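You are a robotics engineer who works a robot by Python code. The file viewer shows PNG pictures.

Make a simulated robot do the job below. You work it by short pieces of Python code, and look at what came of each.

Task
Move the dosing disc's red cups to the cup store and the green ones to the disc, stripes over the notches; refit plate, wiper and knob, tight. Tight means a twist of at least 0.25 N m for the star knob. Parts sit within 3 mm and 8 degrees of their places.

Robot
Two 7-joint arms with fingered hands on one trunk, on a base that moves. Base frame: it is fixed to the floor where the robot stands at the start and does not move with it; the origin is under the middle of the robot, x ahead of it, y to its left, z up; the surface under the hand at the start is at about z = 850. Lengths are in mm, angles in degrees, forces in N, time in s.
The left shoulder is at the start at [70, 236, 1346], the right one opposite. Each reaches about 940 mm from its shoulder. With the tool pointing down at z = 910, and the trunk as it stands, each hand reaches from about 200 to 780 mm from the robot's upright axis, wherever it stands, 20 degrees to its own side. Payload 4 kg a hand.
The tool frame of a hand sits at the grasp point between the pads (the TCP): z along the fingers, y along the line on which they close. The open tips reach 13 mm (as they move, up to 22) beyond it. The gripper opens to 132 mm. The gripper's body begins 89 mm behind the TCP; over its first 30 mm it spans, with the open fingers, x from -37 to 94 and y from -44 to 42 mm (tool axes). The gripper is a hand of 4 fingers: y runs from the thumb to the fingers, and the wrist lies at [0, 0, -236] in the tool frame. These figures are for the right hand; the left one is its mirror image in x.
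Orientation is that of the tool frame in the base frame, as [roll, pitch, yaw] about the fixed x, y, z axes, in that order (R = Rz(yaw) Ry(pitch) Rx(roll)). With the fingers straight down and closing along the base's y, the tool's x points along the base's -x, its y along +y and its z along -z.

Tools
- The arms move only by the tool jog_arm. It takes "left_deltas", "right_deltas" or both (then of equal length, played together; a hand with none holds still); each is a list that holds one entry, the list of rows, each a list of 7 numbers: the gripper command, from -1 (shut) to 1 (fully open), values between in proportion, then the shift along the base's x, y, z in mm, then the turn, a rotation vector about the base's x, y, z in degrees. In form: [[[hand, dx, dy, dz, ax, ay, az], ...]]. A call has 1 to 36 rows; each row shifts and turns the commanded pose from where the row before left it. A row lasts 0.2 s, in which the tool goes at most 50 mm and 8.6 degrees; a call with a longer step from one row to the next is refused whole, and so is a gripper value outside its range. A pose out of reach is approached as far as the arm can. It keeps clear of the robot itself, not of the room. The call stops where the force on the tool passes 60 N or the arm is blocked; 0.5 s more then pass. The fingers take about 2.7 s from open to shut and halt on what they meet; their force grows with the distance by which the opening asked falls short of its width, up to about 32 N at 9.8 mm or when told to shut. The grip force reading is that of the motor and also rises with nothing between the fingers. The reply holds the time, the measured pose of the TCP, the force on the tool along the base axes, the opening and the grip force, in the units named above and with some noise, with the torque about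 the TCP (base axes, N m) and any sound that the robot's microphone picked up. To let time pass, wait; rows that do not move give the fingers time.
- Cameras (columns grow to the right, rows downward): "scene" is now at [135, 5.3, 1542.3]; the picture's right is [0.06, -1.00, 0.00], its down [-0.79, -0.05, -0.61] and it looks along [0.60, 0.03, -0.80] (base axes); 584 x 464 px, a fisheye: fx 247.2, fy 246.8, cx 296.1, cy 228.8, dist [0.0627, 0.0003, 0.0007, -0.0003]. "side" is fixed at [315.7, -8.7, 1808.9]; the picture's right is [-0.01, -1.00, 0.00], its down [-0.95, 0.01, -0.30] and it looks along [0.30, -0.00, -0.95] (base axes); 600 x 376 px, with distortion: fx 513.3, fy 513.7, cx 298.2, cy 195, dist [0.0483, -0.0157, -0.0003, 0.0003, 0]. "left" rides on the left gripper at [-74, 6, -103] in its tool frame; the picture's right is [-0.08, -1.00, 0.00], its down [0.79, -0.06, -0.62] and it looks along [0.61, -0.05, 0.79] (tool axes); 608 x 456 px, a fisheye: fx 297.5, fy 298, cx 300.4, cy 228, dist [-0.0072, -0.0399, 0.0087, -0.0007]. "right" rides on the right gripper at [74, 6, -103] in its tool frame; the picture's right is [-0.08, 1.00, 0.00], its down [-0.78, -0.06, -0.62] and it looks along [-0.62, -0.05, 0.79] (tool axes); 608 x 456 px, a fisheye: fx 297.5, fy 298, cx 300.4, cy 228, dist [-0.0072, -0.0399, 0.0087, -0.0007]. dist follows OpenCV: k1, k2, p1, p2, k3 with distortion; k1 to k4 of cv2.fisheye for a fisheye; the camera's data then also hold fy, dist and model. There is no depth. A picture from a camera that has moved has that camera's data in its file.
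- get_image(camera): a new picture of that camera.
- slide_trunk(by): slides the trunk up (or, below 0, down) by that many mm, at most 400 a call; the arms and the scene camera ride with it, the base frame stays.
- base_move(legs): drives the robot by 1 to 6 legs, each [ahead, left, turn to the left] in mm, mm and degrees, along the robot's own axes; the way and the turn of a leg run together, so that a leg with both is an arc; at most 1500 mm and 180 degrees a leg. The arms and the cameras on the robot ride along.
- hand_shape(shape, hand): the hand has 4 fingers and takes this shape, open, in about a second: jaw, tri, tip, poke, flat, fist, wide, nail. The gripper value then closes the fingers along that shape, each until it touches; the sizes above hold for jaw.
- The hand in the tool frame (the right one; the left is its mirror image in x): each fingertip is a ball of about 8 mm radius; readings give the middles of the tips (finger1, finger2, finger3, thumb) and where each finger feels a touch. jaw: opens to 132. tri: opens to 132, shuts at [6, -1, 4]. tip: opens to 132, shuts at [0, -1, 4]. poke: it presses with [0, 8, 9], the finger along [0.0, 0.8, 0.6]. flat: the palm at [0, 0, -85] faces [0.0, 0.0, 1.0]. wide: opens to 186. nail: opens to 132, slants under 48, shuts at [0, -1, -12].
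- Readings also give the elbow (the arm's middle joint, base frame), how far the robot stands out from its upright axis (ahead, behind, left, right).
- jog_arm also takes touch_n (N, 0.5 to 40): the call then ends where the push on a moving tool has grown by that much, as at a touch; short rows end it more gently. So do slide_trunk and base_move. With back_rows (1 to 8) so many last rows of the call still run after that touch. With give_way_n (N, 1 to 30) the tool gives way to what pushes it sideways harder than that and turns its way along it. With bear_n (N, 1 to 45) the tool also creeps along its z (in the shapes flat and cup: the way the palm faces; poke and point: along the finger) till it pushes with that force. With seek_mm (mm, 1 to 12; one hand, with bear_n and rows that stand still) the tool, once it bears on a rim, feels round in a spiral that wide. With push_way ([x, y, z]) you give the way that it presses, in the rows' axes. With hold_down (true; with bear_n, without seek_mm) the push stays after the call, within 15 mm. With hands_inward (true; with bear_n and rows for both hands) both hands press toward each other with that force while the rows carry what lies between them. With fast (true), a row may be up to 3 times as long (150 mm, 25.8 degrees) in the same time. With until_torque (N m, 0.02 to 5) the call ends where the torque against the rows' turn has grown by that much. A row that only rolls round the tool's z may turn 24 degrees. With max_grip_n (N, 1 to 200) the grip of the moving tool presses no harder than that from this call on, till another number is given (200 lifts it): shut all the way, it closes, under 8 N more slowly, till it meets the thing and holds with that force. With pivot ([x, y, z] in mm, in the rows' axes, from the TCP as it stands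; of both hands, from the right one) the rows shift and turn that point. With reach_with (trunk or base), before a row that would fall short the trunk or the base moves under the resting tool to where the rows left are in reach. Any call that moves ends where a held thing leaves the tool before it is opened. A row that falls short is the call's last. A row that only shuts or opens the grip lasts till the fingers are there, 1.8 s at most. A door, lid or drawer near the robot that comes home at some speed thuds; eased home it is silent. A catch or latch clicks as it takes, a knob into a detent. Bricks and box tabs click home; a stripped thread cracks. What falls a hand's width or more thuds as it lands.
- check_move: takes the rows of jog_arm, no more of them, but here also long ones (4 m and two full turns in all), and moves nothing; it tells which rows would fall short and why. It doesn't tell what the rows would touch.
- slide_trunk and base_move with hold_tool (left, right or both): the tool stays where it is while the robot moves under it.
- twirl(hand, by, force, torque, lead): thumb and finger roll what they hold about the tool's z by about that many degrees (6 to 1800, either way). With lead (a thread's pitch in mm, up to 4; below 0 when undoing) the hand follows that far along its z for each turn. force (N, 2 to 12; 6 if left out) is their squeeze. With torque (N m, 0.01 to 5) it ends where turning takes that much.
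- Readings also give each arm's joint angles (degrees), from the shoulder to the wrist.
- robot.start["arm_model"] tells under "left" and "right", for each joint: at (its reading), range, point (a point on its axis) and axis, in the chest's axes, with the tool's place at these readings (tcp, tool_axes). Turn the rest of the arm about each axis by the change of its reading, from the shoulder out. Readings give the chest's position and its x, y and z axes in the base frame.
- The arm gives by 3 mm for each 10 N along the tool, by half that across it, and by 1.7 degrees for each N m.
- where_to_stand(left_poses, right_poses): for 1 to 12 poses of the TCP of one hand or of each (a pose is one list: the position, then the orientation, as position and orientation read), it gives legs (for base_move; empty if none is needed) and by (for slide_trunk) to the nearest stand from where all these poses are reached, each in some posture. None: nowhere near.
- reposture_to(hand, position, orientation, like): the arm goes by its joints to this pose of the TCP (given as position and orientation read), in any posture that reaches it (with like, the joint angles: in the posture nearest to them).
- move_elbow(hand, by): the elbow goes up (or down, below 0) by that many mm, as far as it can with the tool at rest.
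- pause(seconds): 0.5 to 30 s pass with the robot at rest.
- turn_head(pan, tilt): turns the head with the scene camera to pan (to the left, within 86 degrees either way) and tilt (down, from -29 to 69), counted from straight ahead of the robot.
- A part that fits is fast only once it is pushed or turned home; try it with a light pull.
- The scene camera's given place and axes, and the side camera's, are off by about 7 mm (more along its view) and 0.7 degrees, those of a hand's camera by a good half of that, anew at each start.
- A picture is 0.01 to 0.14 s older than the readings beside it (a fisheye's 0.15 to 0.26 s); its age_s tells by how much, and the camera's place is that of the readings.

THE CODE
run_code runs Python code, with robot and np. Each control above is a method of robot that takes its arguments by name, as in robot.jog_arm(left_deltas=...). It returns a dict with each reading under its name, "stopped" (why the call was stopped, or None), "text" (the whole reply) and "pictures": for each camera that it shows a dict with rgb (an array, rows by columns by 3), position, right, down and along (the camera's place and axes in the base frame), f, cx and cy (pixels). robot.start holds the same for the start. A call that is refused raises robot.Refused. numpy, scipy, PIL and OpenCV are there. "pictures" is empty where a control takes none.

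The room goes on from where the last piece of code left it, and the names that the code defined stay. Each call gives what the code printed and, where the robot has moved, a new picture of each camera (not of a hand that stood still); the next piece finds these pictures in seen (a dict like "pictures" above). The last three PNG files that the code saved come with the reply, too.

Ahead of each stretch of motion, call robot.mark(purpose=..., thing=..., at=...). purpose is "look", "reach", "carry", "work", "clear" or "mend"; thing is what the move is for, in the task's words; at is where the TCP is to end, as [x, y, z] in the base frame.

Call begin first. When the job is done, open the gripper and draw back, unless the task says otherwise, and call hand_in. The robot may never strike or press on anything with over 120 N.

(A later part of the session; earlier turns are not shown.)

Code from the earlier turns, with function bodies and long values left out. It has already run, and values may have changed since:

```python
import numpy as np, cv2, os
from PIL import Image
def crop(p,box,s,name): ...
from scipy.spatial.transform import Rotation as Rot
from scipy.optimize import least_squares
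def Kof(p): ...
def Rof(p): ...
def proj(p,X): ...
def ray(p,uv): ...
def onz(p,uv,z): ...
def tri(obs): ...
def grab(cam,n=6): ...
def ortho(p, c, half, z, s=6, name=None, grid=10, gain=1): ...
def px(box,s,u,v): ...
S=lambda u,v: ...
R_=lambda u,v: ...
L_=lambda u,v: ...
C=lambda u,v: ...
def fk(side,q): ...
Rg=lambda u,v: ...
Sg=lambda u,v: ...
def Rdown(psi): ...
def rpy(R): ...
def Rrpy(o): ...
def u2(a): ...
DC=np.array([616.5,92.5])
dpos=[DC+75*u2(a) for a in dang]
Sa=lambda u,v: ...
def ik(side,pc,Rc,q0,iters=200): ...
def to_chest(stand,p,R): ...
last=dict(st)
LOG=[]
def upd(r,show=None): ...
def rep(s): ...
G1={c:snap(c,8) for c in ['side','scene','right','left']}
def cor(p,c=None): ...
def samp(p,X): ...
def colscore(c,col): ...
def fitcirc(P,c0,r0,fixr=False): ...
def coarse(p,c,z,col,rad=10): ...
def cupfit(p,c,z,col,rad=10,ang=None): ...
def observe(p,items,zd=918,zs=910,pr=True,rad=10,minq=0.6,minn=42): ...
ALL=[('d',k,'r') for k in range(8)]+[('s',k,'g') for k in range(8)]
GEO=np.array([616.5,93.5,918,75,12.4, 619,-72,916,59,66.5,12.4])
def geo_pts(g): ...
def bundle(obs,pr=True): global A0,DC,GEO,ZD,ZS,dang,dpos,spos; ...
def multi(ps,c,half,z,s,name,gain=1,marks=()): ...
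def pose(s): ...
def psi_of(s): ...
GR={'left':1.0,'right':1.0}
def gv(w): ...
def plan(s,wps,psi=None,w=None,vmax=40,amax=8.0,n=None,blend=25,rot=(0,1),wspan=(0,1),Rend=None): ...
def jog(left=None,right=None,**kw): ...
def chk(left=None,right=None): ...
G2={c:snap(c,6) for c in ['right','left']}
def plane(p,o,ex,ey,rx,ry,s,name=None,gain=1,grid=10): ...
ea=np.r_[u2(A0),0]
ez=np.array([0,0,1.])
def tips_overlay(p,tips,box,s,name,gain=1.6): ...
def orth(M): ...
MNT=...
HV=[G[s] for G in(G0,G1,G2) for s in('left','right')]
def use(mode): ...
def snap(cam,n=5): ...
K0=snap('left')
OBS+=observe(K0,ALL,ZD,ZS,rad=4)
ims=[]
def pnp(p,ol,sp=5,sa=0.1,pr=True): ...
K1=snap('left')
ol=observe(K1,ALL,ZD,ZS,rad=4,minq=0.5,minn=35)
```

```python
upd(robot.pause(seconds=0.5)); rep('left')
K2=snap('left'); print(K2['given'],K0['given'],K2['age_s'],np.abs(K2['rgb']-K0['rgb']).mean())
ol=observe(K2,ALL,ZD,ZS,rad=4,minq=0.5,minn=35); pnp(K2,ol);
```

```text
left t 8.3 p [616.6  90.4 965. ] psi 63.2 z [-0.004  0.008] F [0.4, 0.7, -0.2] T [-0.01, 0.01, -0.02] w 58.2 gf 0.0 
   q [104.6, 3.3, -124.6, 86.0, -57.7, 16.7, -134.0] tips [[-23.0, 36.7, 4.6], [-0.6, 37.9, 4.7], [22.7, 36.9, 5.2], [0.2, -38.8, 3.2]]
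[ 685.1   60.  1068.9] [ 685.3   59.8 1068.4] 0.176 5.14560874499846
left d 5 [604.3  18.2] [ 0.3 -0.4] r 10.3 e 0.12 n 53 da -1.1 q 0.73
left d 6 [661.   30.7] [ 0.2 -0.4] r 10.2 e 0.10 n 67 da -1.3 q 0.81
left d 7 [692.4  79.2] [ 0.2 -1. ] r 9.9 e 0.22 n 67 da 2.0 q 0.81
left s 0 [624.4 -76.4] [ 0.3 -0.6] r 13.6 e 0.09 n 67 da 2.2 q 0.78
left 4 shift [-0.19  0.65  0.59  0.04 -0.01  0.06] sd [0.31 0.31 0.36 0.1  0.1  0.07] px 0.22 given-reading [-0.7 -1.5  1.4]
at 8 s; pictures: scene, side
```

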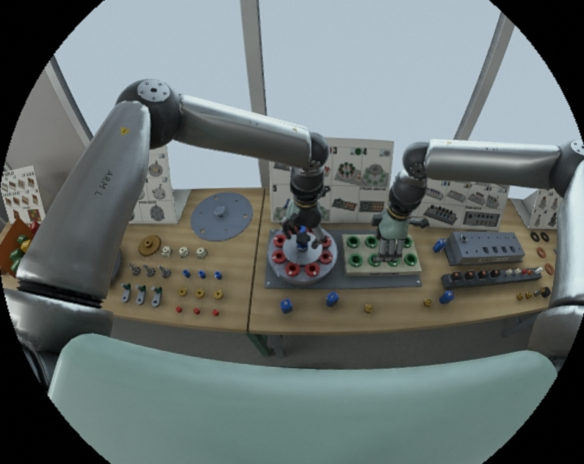

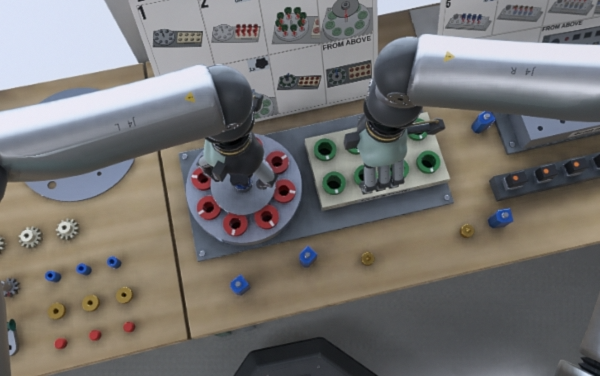

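```python
for p in [G1['left'],G1['right'],G1['scene'],G2['left']]: p['pre']=True
OBS=[o for o in OBS if o[0] is not K0 and o[0] is not G2['right']]
R2=snap('right'); OBS+=observe(K2,ALL,ZD,ZS,rad=4,minq=0.5,minn=42,pr=False)+observe(R2,ALL,ZD,ZS,rad=4)
bundle(OBS)
ims=[]
for z in (962,965):
    multi([K2,G2['left'],G1['right']],DC,32,z,7,'t.png',gain=1.8,marks=[(*DC,21.5,15.5)]); ims.append(np.array(Image.open('t.png')))
Image.fromarray(np.vstack(ims)).save('a.png'); os.remove('t.png')
plane(R2,np.r_[DC,0],-ea,ez,(-80,80),(890,990),7,'b.png',gain=1.5);
```

```text
right d 5 [605.1  17.2] [ 1.1 -1.5] r 10.0 e 0.16 n 66 da -1.9 q 0.66
right d 6 [661.8  29.7] [ 1.  -1.4] r 10.0 e 0.19 n 66 da 0.3 q 0.70
right d 7 [693.3  78.6] [ 1.2 -1.6] r 9.7 e 0.29 n 61 da 2.9 q 0.66
right s 0 [624.7 -77.1] [ 0.6 -1.3] r 13.6 e 0.11 n 67 da -1.4 q 0.83
right s 1 [ 637.8 -137. ] [ 0.3 -0.7] r 13.8 e 0.09 n 68 da -0.6 q 0.86
right s 2 [ 651.1 -197.1] [ 0.2 -0.3] r 13.5 e 0.17 n 68 da -0.4 q 0.89
right s 5 [ 705.6 -122.3] [-0.1 -1. ] r 13.8 e 0.15 n 68 da -1.0 q 0.85
right s 6 [ 718.8 -182.2] [-0.2 -0.5] r 13.8 e 0.15 n 68 da -0.3 q 0.87
GEO [617.47  93.83 904.18  76.21  12.43 624.21 -75.86 888.31  61.98  69.94  12.44] 
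 sd [0.9  0.88 1.92 0.21 0.17 0.7  0.69 1.94 0.18 0.23 0.17] rms 0.51
left [-3.15 -0.19  0.61  0.24  0.15  0.07] [1.03 1.33 1.61 0.15 0.16 0.15]
right [-3.61  0.67 -0.38 -0.06  0.13  0.66] [0.92 1.31 1.54 0.11 0.14 0.16]
scene [-2.21  1.45 -7.36  0.21 -0.   -0.15] [2.83 3.07 2.63 0.23 0.21 0.17]
side [-1.35  3.71  1.77  0.23  0.1  -0.12] [2.67 3.31 2.65 0.2  0.16 0.17]
view max [1.6  1.48 0.94 0.02 0.06 0.09]
at 8 s; pictures: a.png, b.png
```

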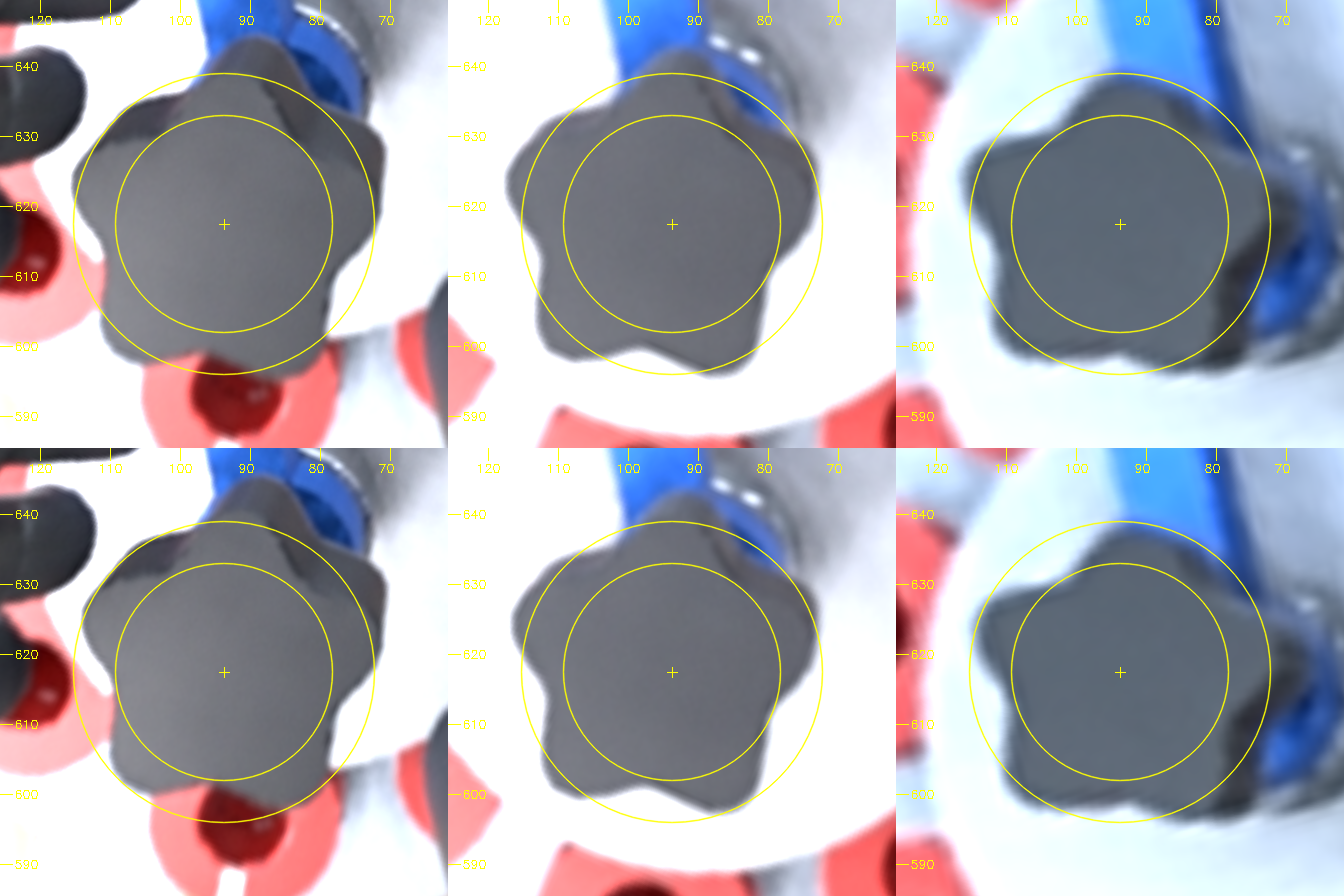

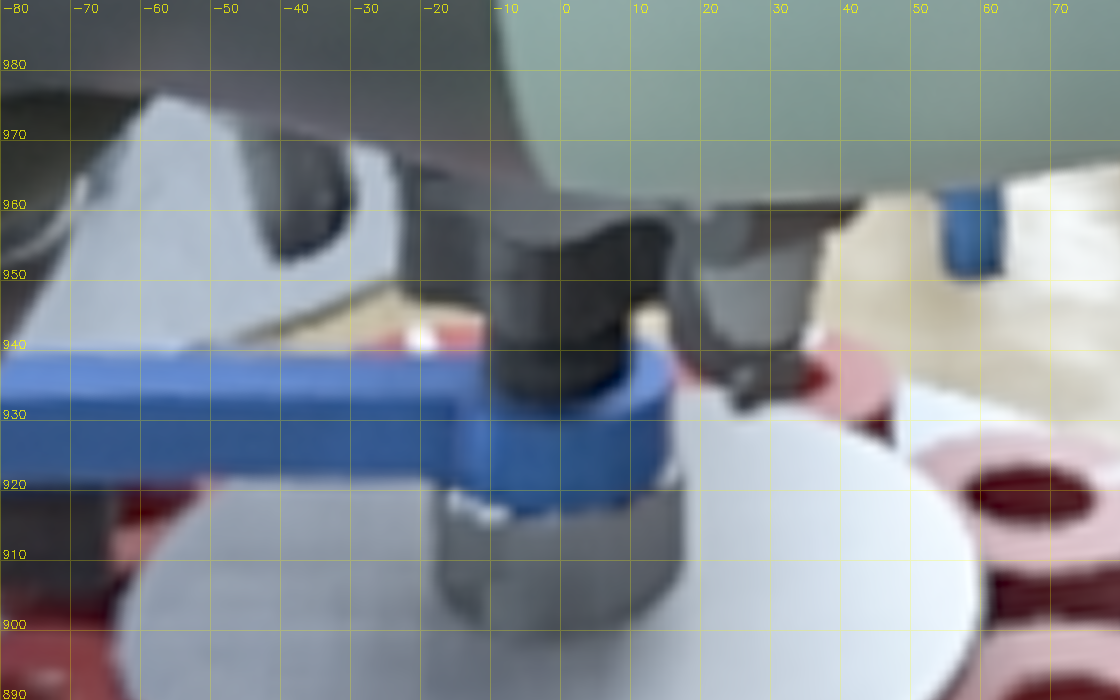

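```python
def still(s,n=2,g=None): return [[GR[s] if g is None else g,0,0,0,0,0,0] for _ in range(n)]
_plan=plan
def plan(s,wps,psi=None,tilt=0.5,hold=0,**kw):
    p0,R0=pose(s); a0=psi_of(s); a1=a0 if psi is None else psi
    t0=Rot.from_matrix(Rdown(a0).T@R0).as_rotvec()
    # the wrist's tilt error is fixed in the base frame; remove only a share of it
    tb=Rdown(a0)@t0*(1-tilt)
    rows=_plan(s,wps,psi=a1,Rend=Rot.from_rotvec(tb).as_matrix()@Rdown(a1),**kw)
    # rebuild the turns as yaw about the base's z plus an even share of the tilt correction
    n=len(rows); tc=-np.degrees(Rdown(a0)@t0)*tilt/n
    for r_ in rows: r_[4]=float(tc[0]); r_[5]=float(tc[1])
    return rows+[[rows[-1][0],0,0,0,0,0,0] for _ in range(hold)]
robot.mark(purpose='reach',thing='star knob',at=[*map(float,DC),960.5])
rows=plan('left',[[*DC,960.5]],psi=63,n=2,tilt=0.6)
jog(left=rows+[[-1,0,0,0,0,0,0]]+still('left',2,-1),max_grip_n=25); rep('left'); print(last['text'].split('right_position')[0])
K3=snap('left'); multi([K3],DC,45,963,10,'a.png',gain=1.8,marks=[(*DC,21.5,15.5)])
```

```text
left t 10.9 p [619.3  95.3 960.6] psi 62.6 z [-0.004  0.   ] F [0.7, 0.8, -0.3] T [0.0, -0.01, -0.03] w 27.8 gf 22.5 
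   q [104.2, 3.9, -125.0, 86.1, -56.9, 16.3, -135.0] tips [[-23.1, 17.1, 6.0], [0.0, 30.2, 5.7], [23.7, 13.5, 5.8], [-0.5, -27.2, 3.8]]
t: 10.9
left_position: [619.3, 95.3, 960.6]
left_orientation: [-179.9, -0.2, 152.6]
left_force: [0.7, 0.8, -0.3]
left_mean force: [0.7, 0.58, 0.21]
left_wrist_torque: [0.0, -0.01, -0.03]
left_width: 27.8
left_grip_force: 22.5
left_shape: jaw
left_fingertips: [[-23.1, 17.1, 6.0], [0.0, 30.2, 5.7], [23.7, 13.5, 5.8], [-0.5, -27.2, 3.8]]
left_touch: [[-18.5, 11.1, 5.9], [0.8, 22.4, 5.6], [18.4, 7.7, 6.3], [2.9, -20.6, 4.5]]
left_joint angles: [104.2, 3.9, -125.0, 86.1, -56.9, 16.3, -135.0]
left_elbow: [449.1, 291.8, 1411.4]
at 11 s; pictures: scene, left, side, a.png
```

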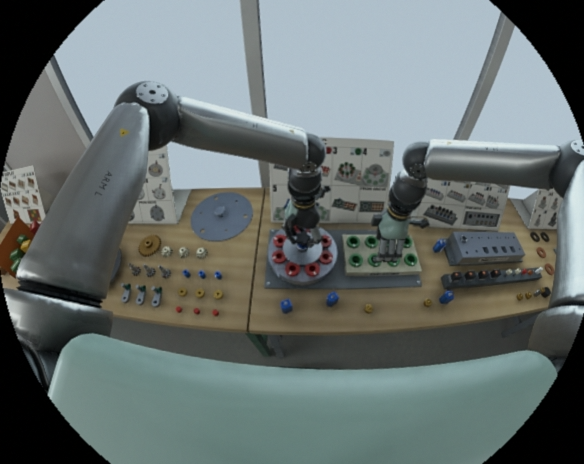

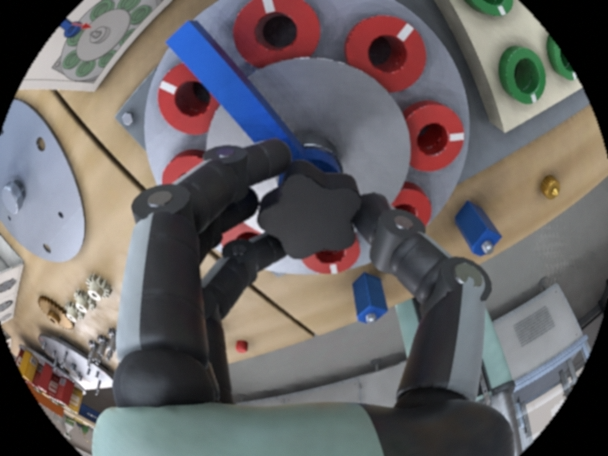

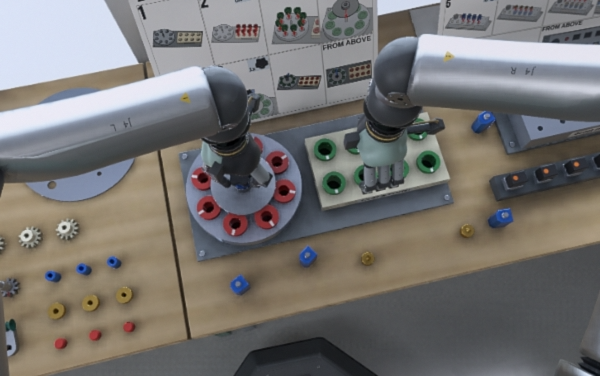

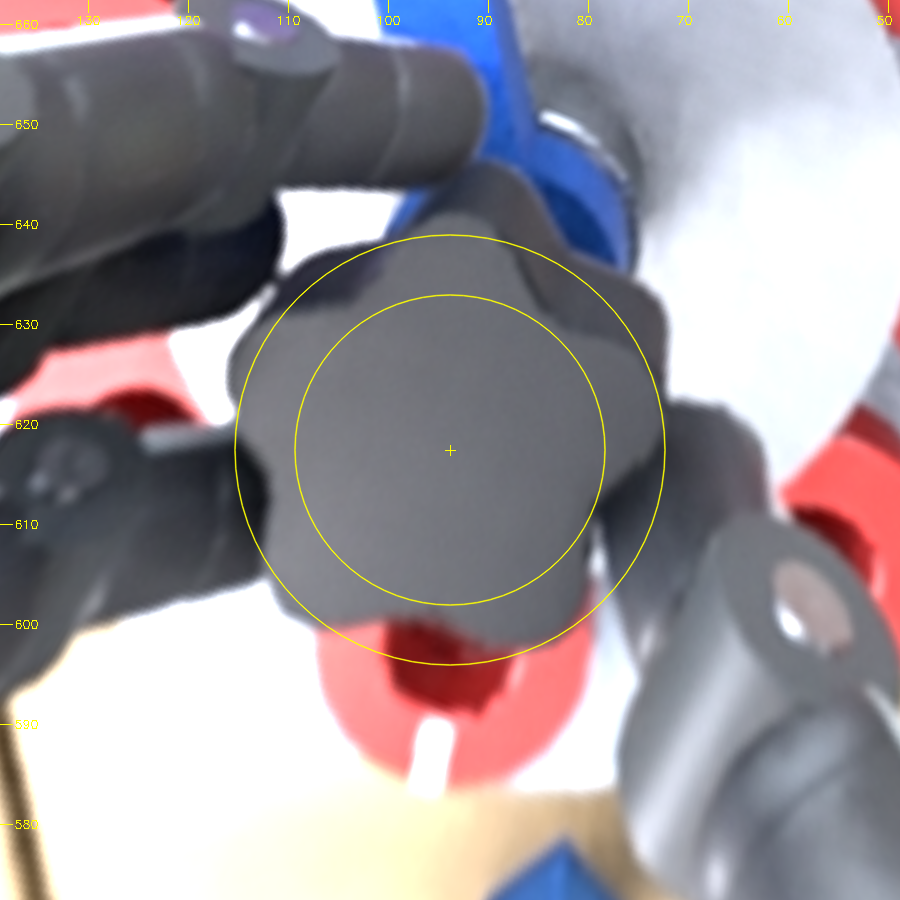

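```python
ol=observe(K3,ALL,ZD,ZS,rad=4,minq=0.5,minn=35); pnp(K3,ol); pnp(K2,[o for o in OBS if o[0] is K2]); pnp(R2,[o for o in OBS if o[0] is R2])
def fkpos(s,rd=None):
    rd=last if rd is None else rd
    x,R,_,_=fk(s,rd[s+'_joint angles']); Cx=orth(rd['chest axes']).T; return Cx@x+rd['chest position']
for rd in LOG: print(rd['t'],rd['left_position'],(fkpos('left',rd)-rd['left_position']).round(1),rd['right_position'],(fkpos('right',rd)-rd['right_position']).round(1),rd['chest position'])
```

```text
left d 0 [681.2 138.9] [1.2 1.4] r 10.4 e 0.07 n 49 da -0.3 q 0.51
left d 5 [605.3  19.6] [1.2 0.8] r 10.4 e 0.11 n 55 da -1.0 q 0.72
left d 6 [662.7  32. ] [1.6 0.6] r 10.4 e 0.13 n 67 da -1.5 q 0.80
left d 7 [694.1  80.9] [1.6 0.4] r 10.0 e 0.16 n 67 da 2.6 q 0.80
left s 0 [625.6 -75.5] [1.4 0.4] r 13.6 e 0.13 n 67 da 2.6 q 0.76
left 5 shift [-1.5  -0.62 -0.73 -0.06  0.02  0.01] sd [0.3  0.3  0.24 0.09 0.1  0.06] px 0.38 given-reading [-1.8 -1.8  0.8]
left 4 shift [-0.02  0.15  0.19  0.02 -0.01  0.04] sd [0.31 0.3  0.36 0.09 0.1  0.07] px 0.22 given-reading [-0.7 -1.5  1.4]
right 8 shift [ 0.03  0.    0.08 -0.01  0.    0.06] sd [0.33 0.22 0.31 0.07 0.09 0.04] px 0.12 given-reading [-0.9 -1.2 -0.5]
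1.8 [477.0, 278.5, 1162.2] [-3.1 -1.2  2.3] [660.7, -68.3, 1214.8] [-3.4 -0.5  1.9] [94.3, -10.7, 1344.8]
5.8 [615.0, 94.1, 1028.5] [-3.8 -2.2  1.1] [634.4, -135.5, 967.1] [-3.  -0.6  2. ] [92.8, -13.0, 1344.0]
6.3 [615.2, 94.1, 1028.4] [-3.8 -2.3  1.2] [634.7, -135.6, 967.0] [-3.1 -0.6  2. ] [93.0, -13.1, 1344.0]
7.8 [616.6, 90.2, 964.6] [-2.8 -1.2  2.2] [634.2, -135.1, 966.3] [-1.8 -1.5  2.7] [93.2, -13.4, 1344.0]
8.3 [616.6, 90.4, 965.0] [-3.  -0.6  1.8] [634.0, -134.9, 966.3] [-1.7 -1.4  2.8] [93.0, -13.1, 1344.0]
10.9 [619.3, 95.3, 960.6] [-5.  -2.   1.5] [634.1, -134.6, 966.3] [-2.5 -1.3  2.7] [93.1, -12.8, 1344.0]
at 11 s; pictures: none, as the robot has not moved
```

```python
R3=snap('right'); print(G2['right']['given'],R2['given'],R3['given']); print(G2['right']['tcp'],R2['tcp'],R3['tcp'])
print(np.abs(R3['rgb']-R2['rgb']).mean())
OBS+=ol; HV+= [K2,R2,K3]
use('B'); bundle(OBS); use('A'); bundle(OBS)
```

```text
[ 645.1 -209.2 1069.9] [ 643.7 -209.9 1068.6] [ 643.8 -209.6 1068.6]
[ 634.4 -135.5  967.1] [ 634.  -134.9  966.3] [ 634.1 -134.6  966.3]
4.7825730032317635
GEO [617.55  93.52 904.54  76.14  12.45 624.36 -76.05 888.74  61.93  69.88  12.47] 
 sd [0.9  0.87 1.94 0.21 0.17 0.7  0.68 1.95 0.17 0.23 0.17] rms 0.62
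left [-2.5  -0.06  1.18  0.22  0.04  0.03] [1.04 1.32 1.63 0.15 0.14 0.15]
right [-3.76  0.75 -0.6  -0.06  0.12  0.69] [0.92 1.31 1.55 0.11 0.14 0.15]
scene [-2.01  1.33 -6.95  0.2  -0.01 -0.13] [2.81 3.06 2.63 0.23 0.21 0.17]
side [-1.33  3.45  2.2   0.23  0.09 -0.09] [2.66 3.27 2.66 0.2  0.16 0.17]
view max [0.86 1.61 0.96 0.04 0.06 0.09]
GEO [616.44  93.36 904.01  76.4   12.42 623.17 -76.79 888.07  62.15  70.12  12.43] 
 sd [0.92 0.9  1.99 0.21 0.17 0.72 0.71 2.01 0.18 0.23 0.17] rms 0.6
left [-3.81 -0.46  1.95  0.25  0.12  0.04] [1.03 1.35 1.68 0.15 0.15 0.15]
right [-3.41  0.93 -0.91 -0.04  0.15  0.66] [0.93 1.34 1.6  0.11 0.14 0.16]
scene [-2.18  1.84 -9.85  0.24 -0.03 -0.16] [2.84 3.13 2.72 0.24 0.21 0.17]
side [-1.08  4.33 -0.91  0.26  0.07 -0.13] [2.65 3.43 2.75 0.21 0.16 0.17]
view max [0.83 1.32 1.94 0.03 0.06 0.1 ]
at 11 s; pictures: none, as the robot has not moved
```

```python
def roll(g,total,dz=0,step=23,ease=(0.3,0.65)):
    n=max(int(np.ceil((abs(total)/step)+2*sum(1-e for e in ease))),2*len(ease)); w=np.ones(n)
    for i,e in enumerate(ease): w[i]=e; w[-1-i]=e
    w/=w.sum(); return [[g,0,0,float(dz*a),0,0,float(total*a)] for a in w]
def txt(s):
    for l in last['text'].split('\n'):
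        if l.startswith(s+'_mean') or l.startswith(s+'_touch') or l.startswith(s+' joints') or not any(l.startswith(k) for k in('left','right','t:','trunk','robot x','stands','chest','head')): print('  ',l)
robot.mark(purpose='work',thing='unscrew the star knob',at=[*map(float,DC),962.5])
try:
    jog(left=roll(-1,288,1.2)+[[-1,0,0,1.5,0,0,0]]+still('left',2),until_torque=1.1)
except robot.Refused as e:
    print('refused',e); jog(left=roll(-1,288,0)+[[-1,0,0,2.7,0,0,0]]+still('left',2),until_torque=1.1)
rep('left'); txt('left')
K4=snap('left'); ol=observe(K4,ALL,ZD,ZS,rad=4,minq=0.5,minn=42); pnp(K4,ol)
R4=snap('right')
a=plane(R3,np.r_[DC,0],-ea,ez,(-50,50),(900,980),7,gain=1.5); b=plane(R4,np.r_[DC,0],-ea,ez,(-50,50),(900,980),7,gain=1.5); Image.fromarray(np.hstack([a,b])).save('a.png')
```

```text
left t 14.7 p [620.1  93.7 960.4] psi 350.9 z [ 0.003 -0.002] F [3.3, -0.1, -3.2] T [0.0, -0.07, -0.05] w 27.2 gf 24.4 
   q [93.3, 8.9, -108.1, 82.9, -72.5, 5.1, 145.0] tips [[-23.4, 13.6, 4.2], [-0.4, 27.6, 4.8], [22.4, 12.9, 5.8], [0.9, -24.4, 2.5]]
   left_mean force: [3.82, -0.18, -2.92]
   left_touch: [[-19.9, 9.6, 4.7], [-0.2, 21.9, 4.3], [19.9, 9.0, 4.9], [0.7, -17.9, 3.5]]
   left joints allow a turn about the tool's z of: [340.0, -30.0]
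left d 3 [545.5 108. ] [4.3 1.2] r 10.3 e 0.07 n 61 da -0.4 q 0.75
left d 4 [558.1  51.5] [4.3 1.8] r 10.3 e 0.12 n 65 da -0.3 q 0.79
left d 5 [607.1  20.3] [4.  2.2] r 10.0 e 0.15 n 58 da -1.3 q 0.80
left d 6 [663.6  32.6] [3.4 1.9] r 10.3 e 0.08 n 67 da -0.2 q 0.82
left d 7 [694.7  81.5] [3.  1.5] r 10.3 e 0.12 n 58 da 0.1 q 0.69
left 5 shift [-3.89 -2.07  1.44 -0.   -0.03 -0.02] sd [0.3  0.28 0.21 0.1  0.09 0.05] px 0.12 given-reading [-2.4 -0.9  2. ]
at 15 s; pictures: scene, left, side, a.png
```

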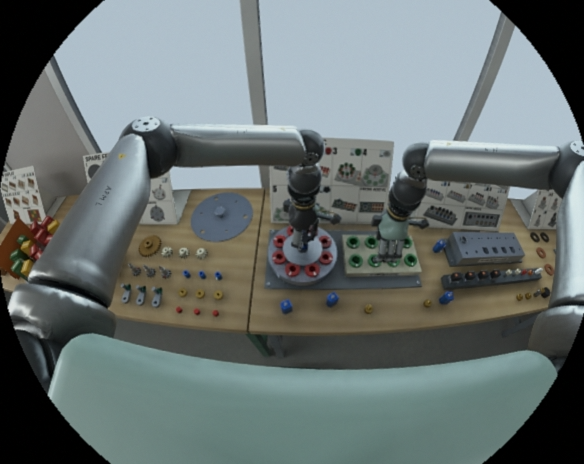

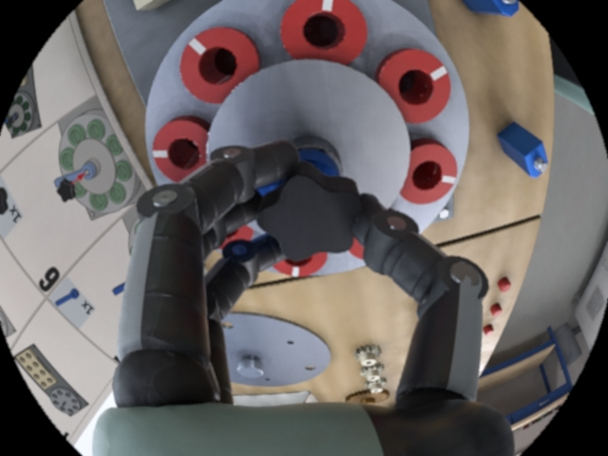

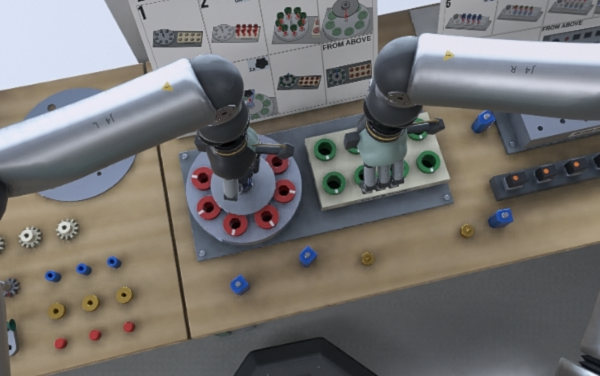

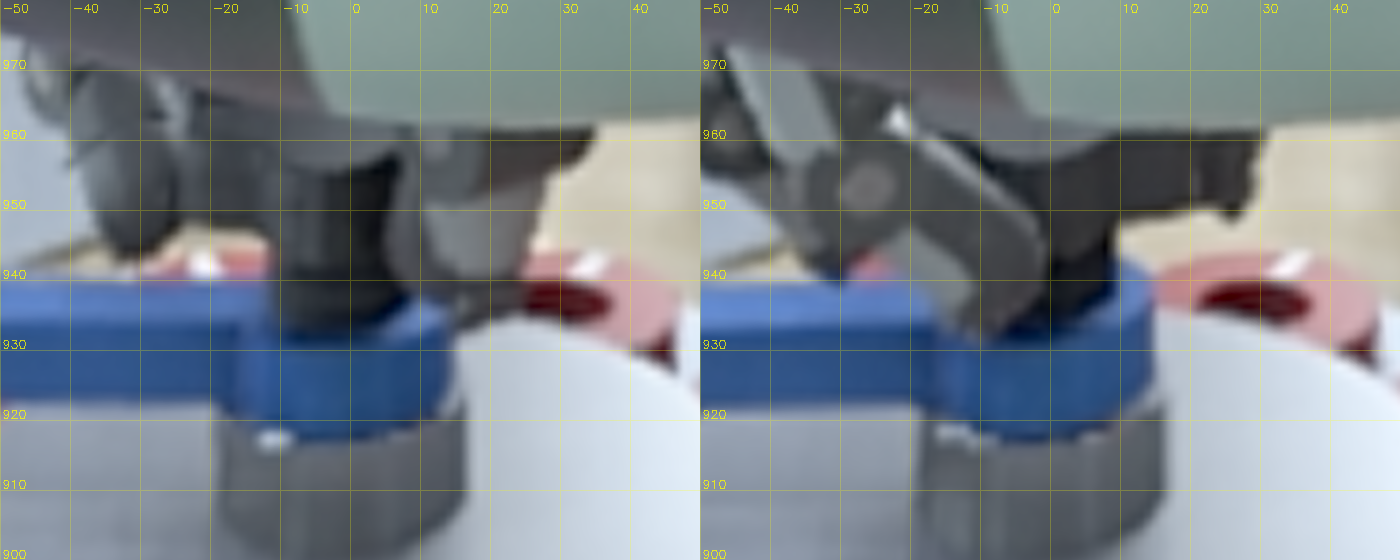

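```python
def use(mode):
    for p in HV:
        b=p['tcp']+p['Rt']@MNT[p['cam']][0]; p['position']={'A':p['given'],'B':b,'M':(b+p['given'])/2}[mode]
_snap=snap
def snap(cam,n=5):
    p=_snap(cam,n)
    if cam in('left','right'): p['position']=(p['position']+p['given'])/2; p['pre']=True
    return p
OBS+=ol; HV.append(K4)
for p in HV: p['pre']=True
use('M'); bundle(OBS)
def undo_stroke():
    g=gv(56)
    jog(left=[[g,0,0,0,0,0,0]]+roll(g,-288,-1.2)+[[-1,0,0,0,0,0,0]]); rep('left')
    jog(left=roll(-1,288,1.3)+[[-1,0,0,1.5,0,0,0]]+still('left',2),until_torque=1.1); rep('left'); txt('left')
undo_stroke()
R5=snap('right')
a=plane(R4,np.r_[DC,0],-ea,ez,(-50,50),(900,980),7,gain=1.5); b=plane(R5,np.r_[DC,0],-ea,ez,(-50,50),(900,980),7,gain=1.5); Image.fromarray(np.hstack([a,b])).save('a.png')
```

```text
GEO [617.51  93.12 905.35  76.12  12.39 624.12 -76.39 889.43  61.92  69.87  12.4 ] 
 sd [0.79 0.78 2.09 0.23 0.16 0.78 0.77 2.12 0.2  0.25 0.17] rms 0.55
left [-2.35 -0.72  0.25  0.25  0.18  0.03] [0.96 1.38 1.63 0.14 0.14 0.14]
right [-3.78  1.   -0.21 -0.02  0.16  0.59] [1.12 1.43 1.68 0.12 0.14 0.15]
scene [-1.94  1.11 -7.43  0.19 -0.03 -0.19] [2.79 3.03 2.66 0.23 0.21 0.16]
side [-1.09  3.46  1.71  0.23  0.08 -0.16] [2.64 3.26 2.71 0.2  0.16 0.16]
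view max [1.01 0.9  1.05 0.03 0.06 0.08]
left t 21.6 p [618.2  94.6 962.5] psi 62.8 z [0.005 0.002] F [0.2, 0.8, 0.8] T [-0.01, 0.02, 0.06] w 30.2 gf 0.1 
   q [106.0, 2.7, -128.4, 86.8, -53.0, 17.5, -132.8] tips [[-23.0, 17.8, 5.0], [0.3, 30.3, 6.7], [23.2, 15.5, 5.9], [-0.5, -26.7, 4.9]]
left t 25.4 p [620.3  95.3 962.3] psi 351.3 z [ 0.002 -0.   ] F [3.5, -0.5, -4.9] T [0.02, -0.07, -0.05] w 26.0 gf 25.1 
   q [94.6, 8.3, -110.8, 83.0, -70.3, 6.5, 146.2] tips [[-22.8, 13.9, 4.9], [-0.1, 26.9, 5.0], [22.9, 13.3, 5.5], [-0.1, -24.3, 2.4]]
   left_mean force: [4.52, -0.61, -3.96]
   left_touch: [[-20.0, 8.5, 4.8], [-1.0, 21.6, 4.9], [19.1, 9.2, 4.7], [-0.6, -17.6, 2.0]]
   left joints allow a turn about the tool's z of: [340.0, -30.0]
at 25 s; pictures: scene, side, a.png
```

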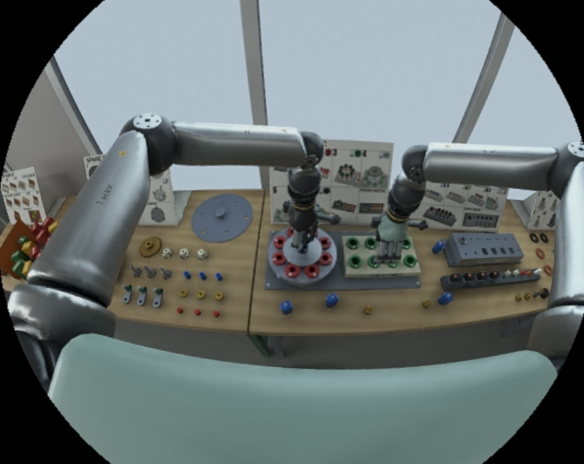

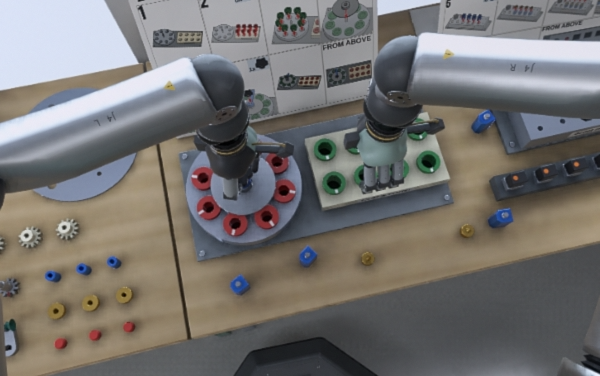

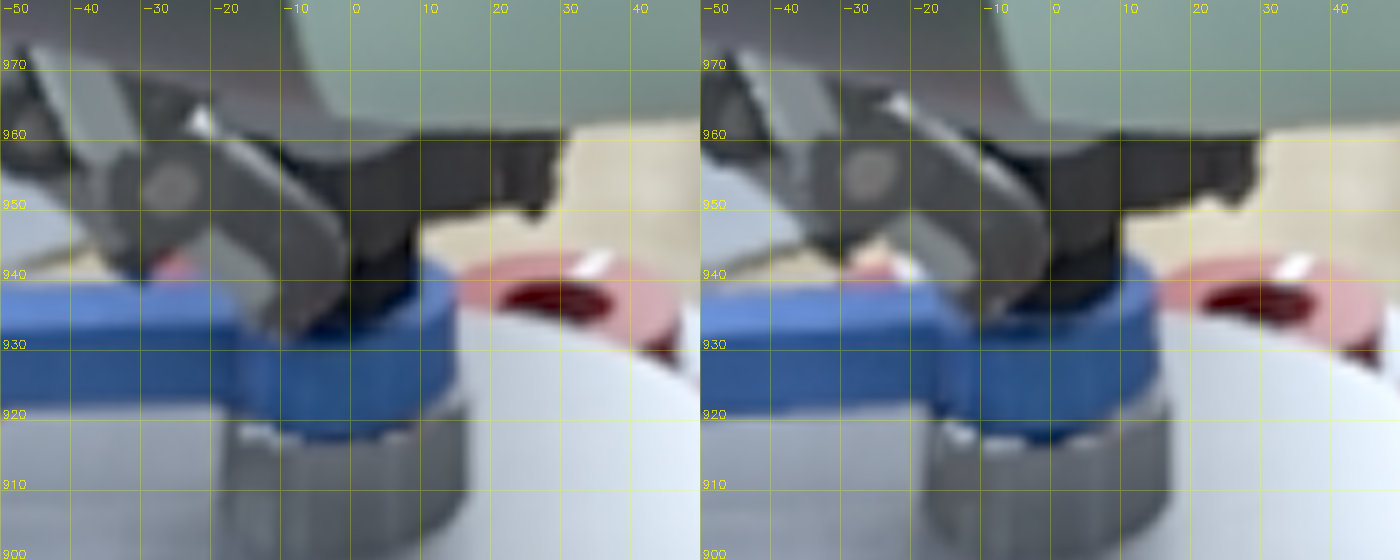

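```python
NST=2
def undo_stroke():
    global NST
    g=gv(56)
    jog(left=[[g,0,0,0,0,0,0]]+roll(g,-288,-1.6)+[[-1,0,0,0,0,0,0]]+still('left',2,-1)); 
    r=jog(left=roll(-1,288,1.1)+[[-1,0,0,1.5,0,0,0]]+still('left',2),until_torque=1.1); NST+=1; rep('left'); print('   mean',last['left_mean force'],NST)
    return r['stopped'] is None and last['left_mean force'][2]<-1.5
for i in range(2):
    if not undo_stroke(): break
R6=snap('right')
a=plane(R5,np.r_[DC,0],-ea,ez,(-50,50),(900,980),7,gain=1.5); b=plane(R6,np.r_[DC,0],-ea,ez,(-50,50),(900,980),7,gain=1.5); Image.fromarray(np.hstack([a,b])).save('a.png')
```

```text
left t 37.1 p [618.1  94.8 964.4] psi 350.5 z [0.002 0.001] F [2.3, 0.6, -3.7] T [0.01, -0.04, 0.0] w 25.8 gf 24.7 
   q [94.4, 8.3, -110.4, 83.1, -70.7, 6.2, 145.5] tips [[-22.8, 13.9, 4.9], [0.2, 27.1, 5.1], [23.0, 14.7, 5.2], [0.5, -22.9, 2.4]]
   mean [2.18, 0.44, -2.96] 3
left t 48.4 p [618.2  95.4 964.8] psi 350.7 z [ 0.003 -0.001] F [2.5, 0.1, -7.7] T [0.01, -0.08, -0.03] w 26.1 gf 25.4 
   q [94.3, 8.5, -110.0, 83.1, -71.1, 6.1, 145.5] tips [[-22.8, 13.9, 4.9], [0.2, 27.1, 5.1], [23.2, 14.5, 4.6], [-0.4, -22.9, 3.0]]
   mean [1.86, 0.49, -7.54] 4
at 48 s; pictures: scene, side, a.png
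```

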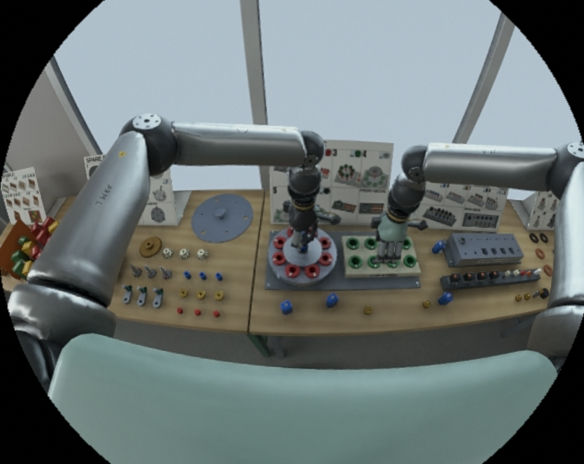

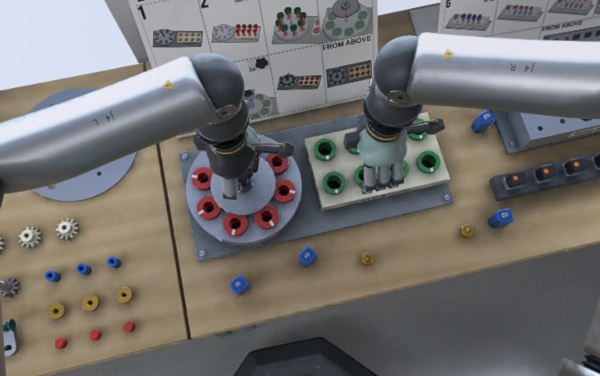

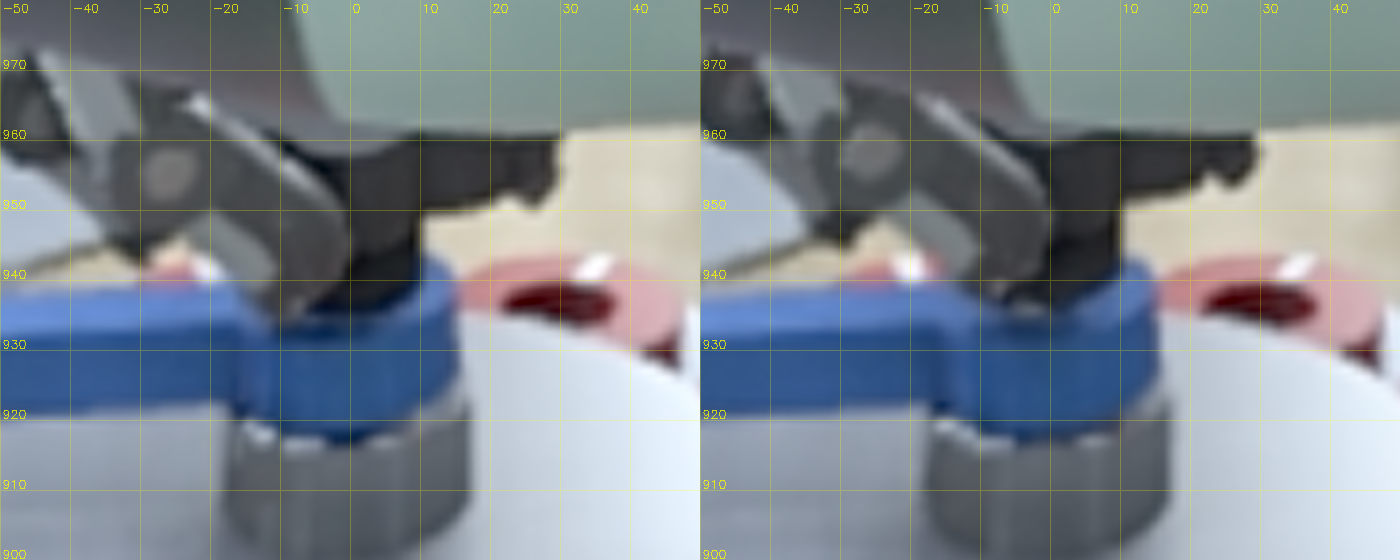

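```python
print(undo_stroke()); txt('left')
R7=snap('right')
a=plane(R6,np.r_[DC,0],-ea,ez,(-50,50),(900,980),7,gain=1.5); b=plane(R7,np.r_[DC,0],-ea,ez,(-50,50),(900,980),7,gain=1.5); Image.fromarray(np.hstack([a,b])).save('a.png')
```

```text
left t 59.5 p [619.   94.8 966.3] psi 351.2 z [ 0.006 -0.005] F [2.9, -1.1, -5.7] T [-0.04, -0.07, -0.02] w 26.9 gf 25.0 
   q [94.3, 8.8, -109.7, 83.4, -71.0, 6.0, 146.0] tips [[-22.8, 12.9, 5.7], [0.1, 27.1, 4.6], [23.4, 13.1, 5.0], [0.3, -23.8, 2.9]]
   mean [3.87, -0.02, -5.65] 5
True
   left_mean force: [3.87, -0.02, -5.65]
   left_touch: [[-20.4, 9.2, 5.2], [-1.0, 21.6, 4.3], [19.3, 10.3, 4.9], [-1.6, -18.5, 3.1]]
   left joints allow a turn about the tool's z of: [340.0, -30.0]
at 60 s; pictures: scene, side, a.png
```

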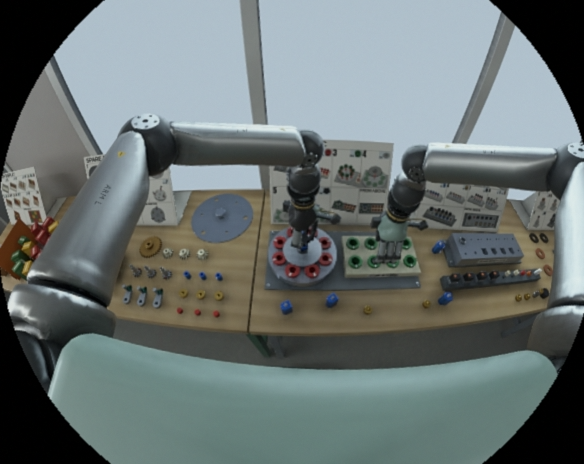

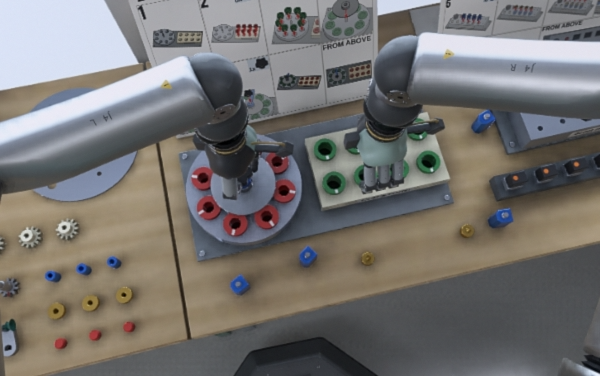

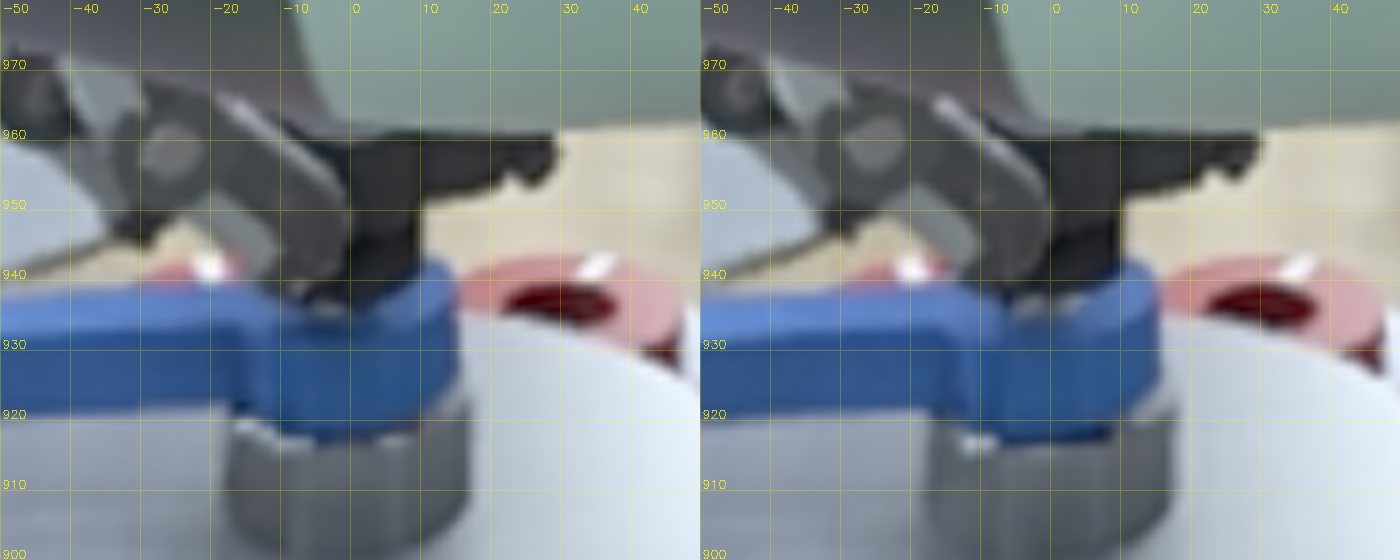

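```python
for i in range(2):
    if not undo_stroke(): break
txt('left')
R8=snap('right')
a=plane(R7,np.r_[DC,0],-ea,ez,(-50,50),(900,980),7,gain=1.5); b=plane(R8,np.r_[DC,0],-ea,ez,(-50,50),(900,980),7,gain=1.5); Image.fromarray(np.hstack([a,b])).save('a.png')
K8=snap('left'); crop(K8,(130,0,490,300),3.5,'b.png')
```

```text
left t 71.4 p [618.9  96.  970.6] psi 350.7 z [0.    0.002] F [2.2, -0.1, 0.3] T [0.01, -0.07, 0.01] w 26.7 gf 22.1 
   q [94.5, 8.6, -109.0, 83.0, -72.4, 6.3, 145.3] tips [[-23.1, 14.7, 5.1], [0.4, 28.2, 5.6], [23.2, 14.0, 5.4], [0.3, -23.8, 2.9]]
   mean [2.24, 0.45, 0.28] 6
   left_mean force: [2.24, 0.45, 0.28]
   left_touch: [[-21.7, 10.2, 4.8], [-1.3, 23.4, 5.1], [19.3, 9.3, 4.6], [0.0, -16.6, 3.3]]
   left joints allow a turn about the tool's z of: [340.0, -30.0]
at 71 s; pictures: scene, left, side, a.png, b.png
```

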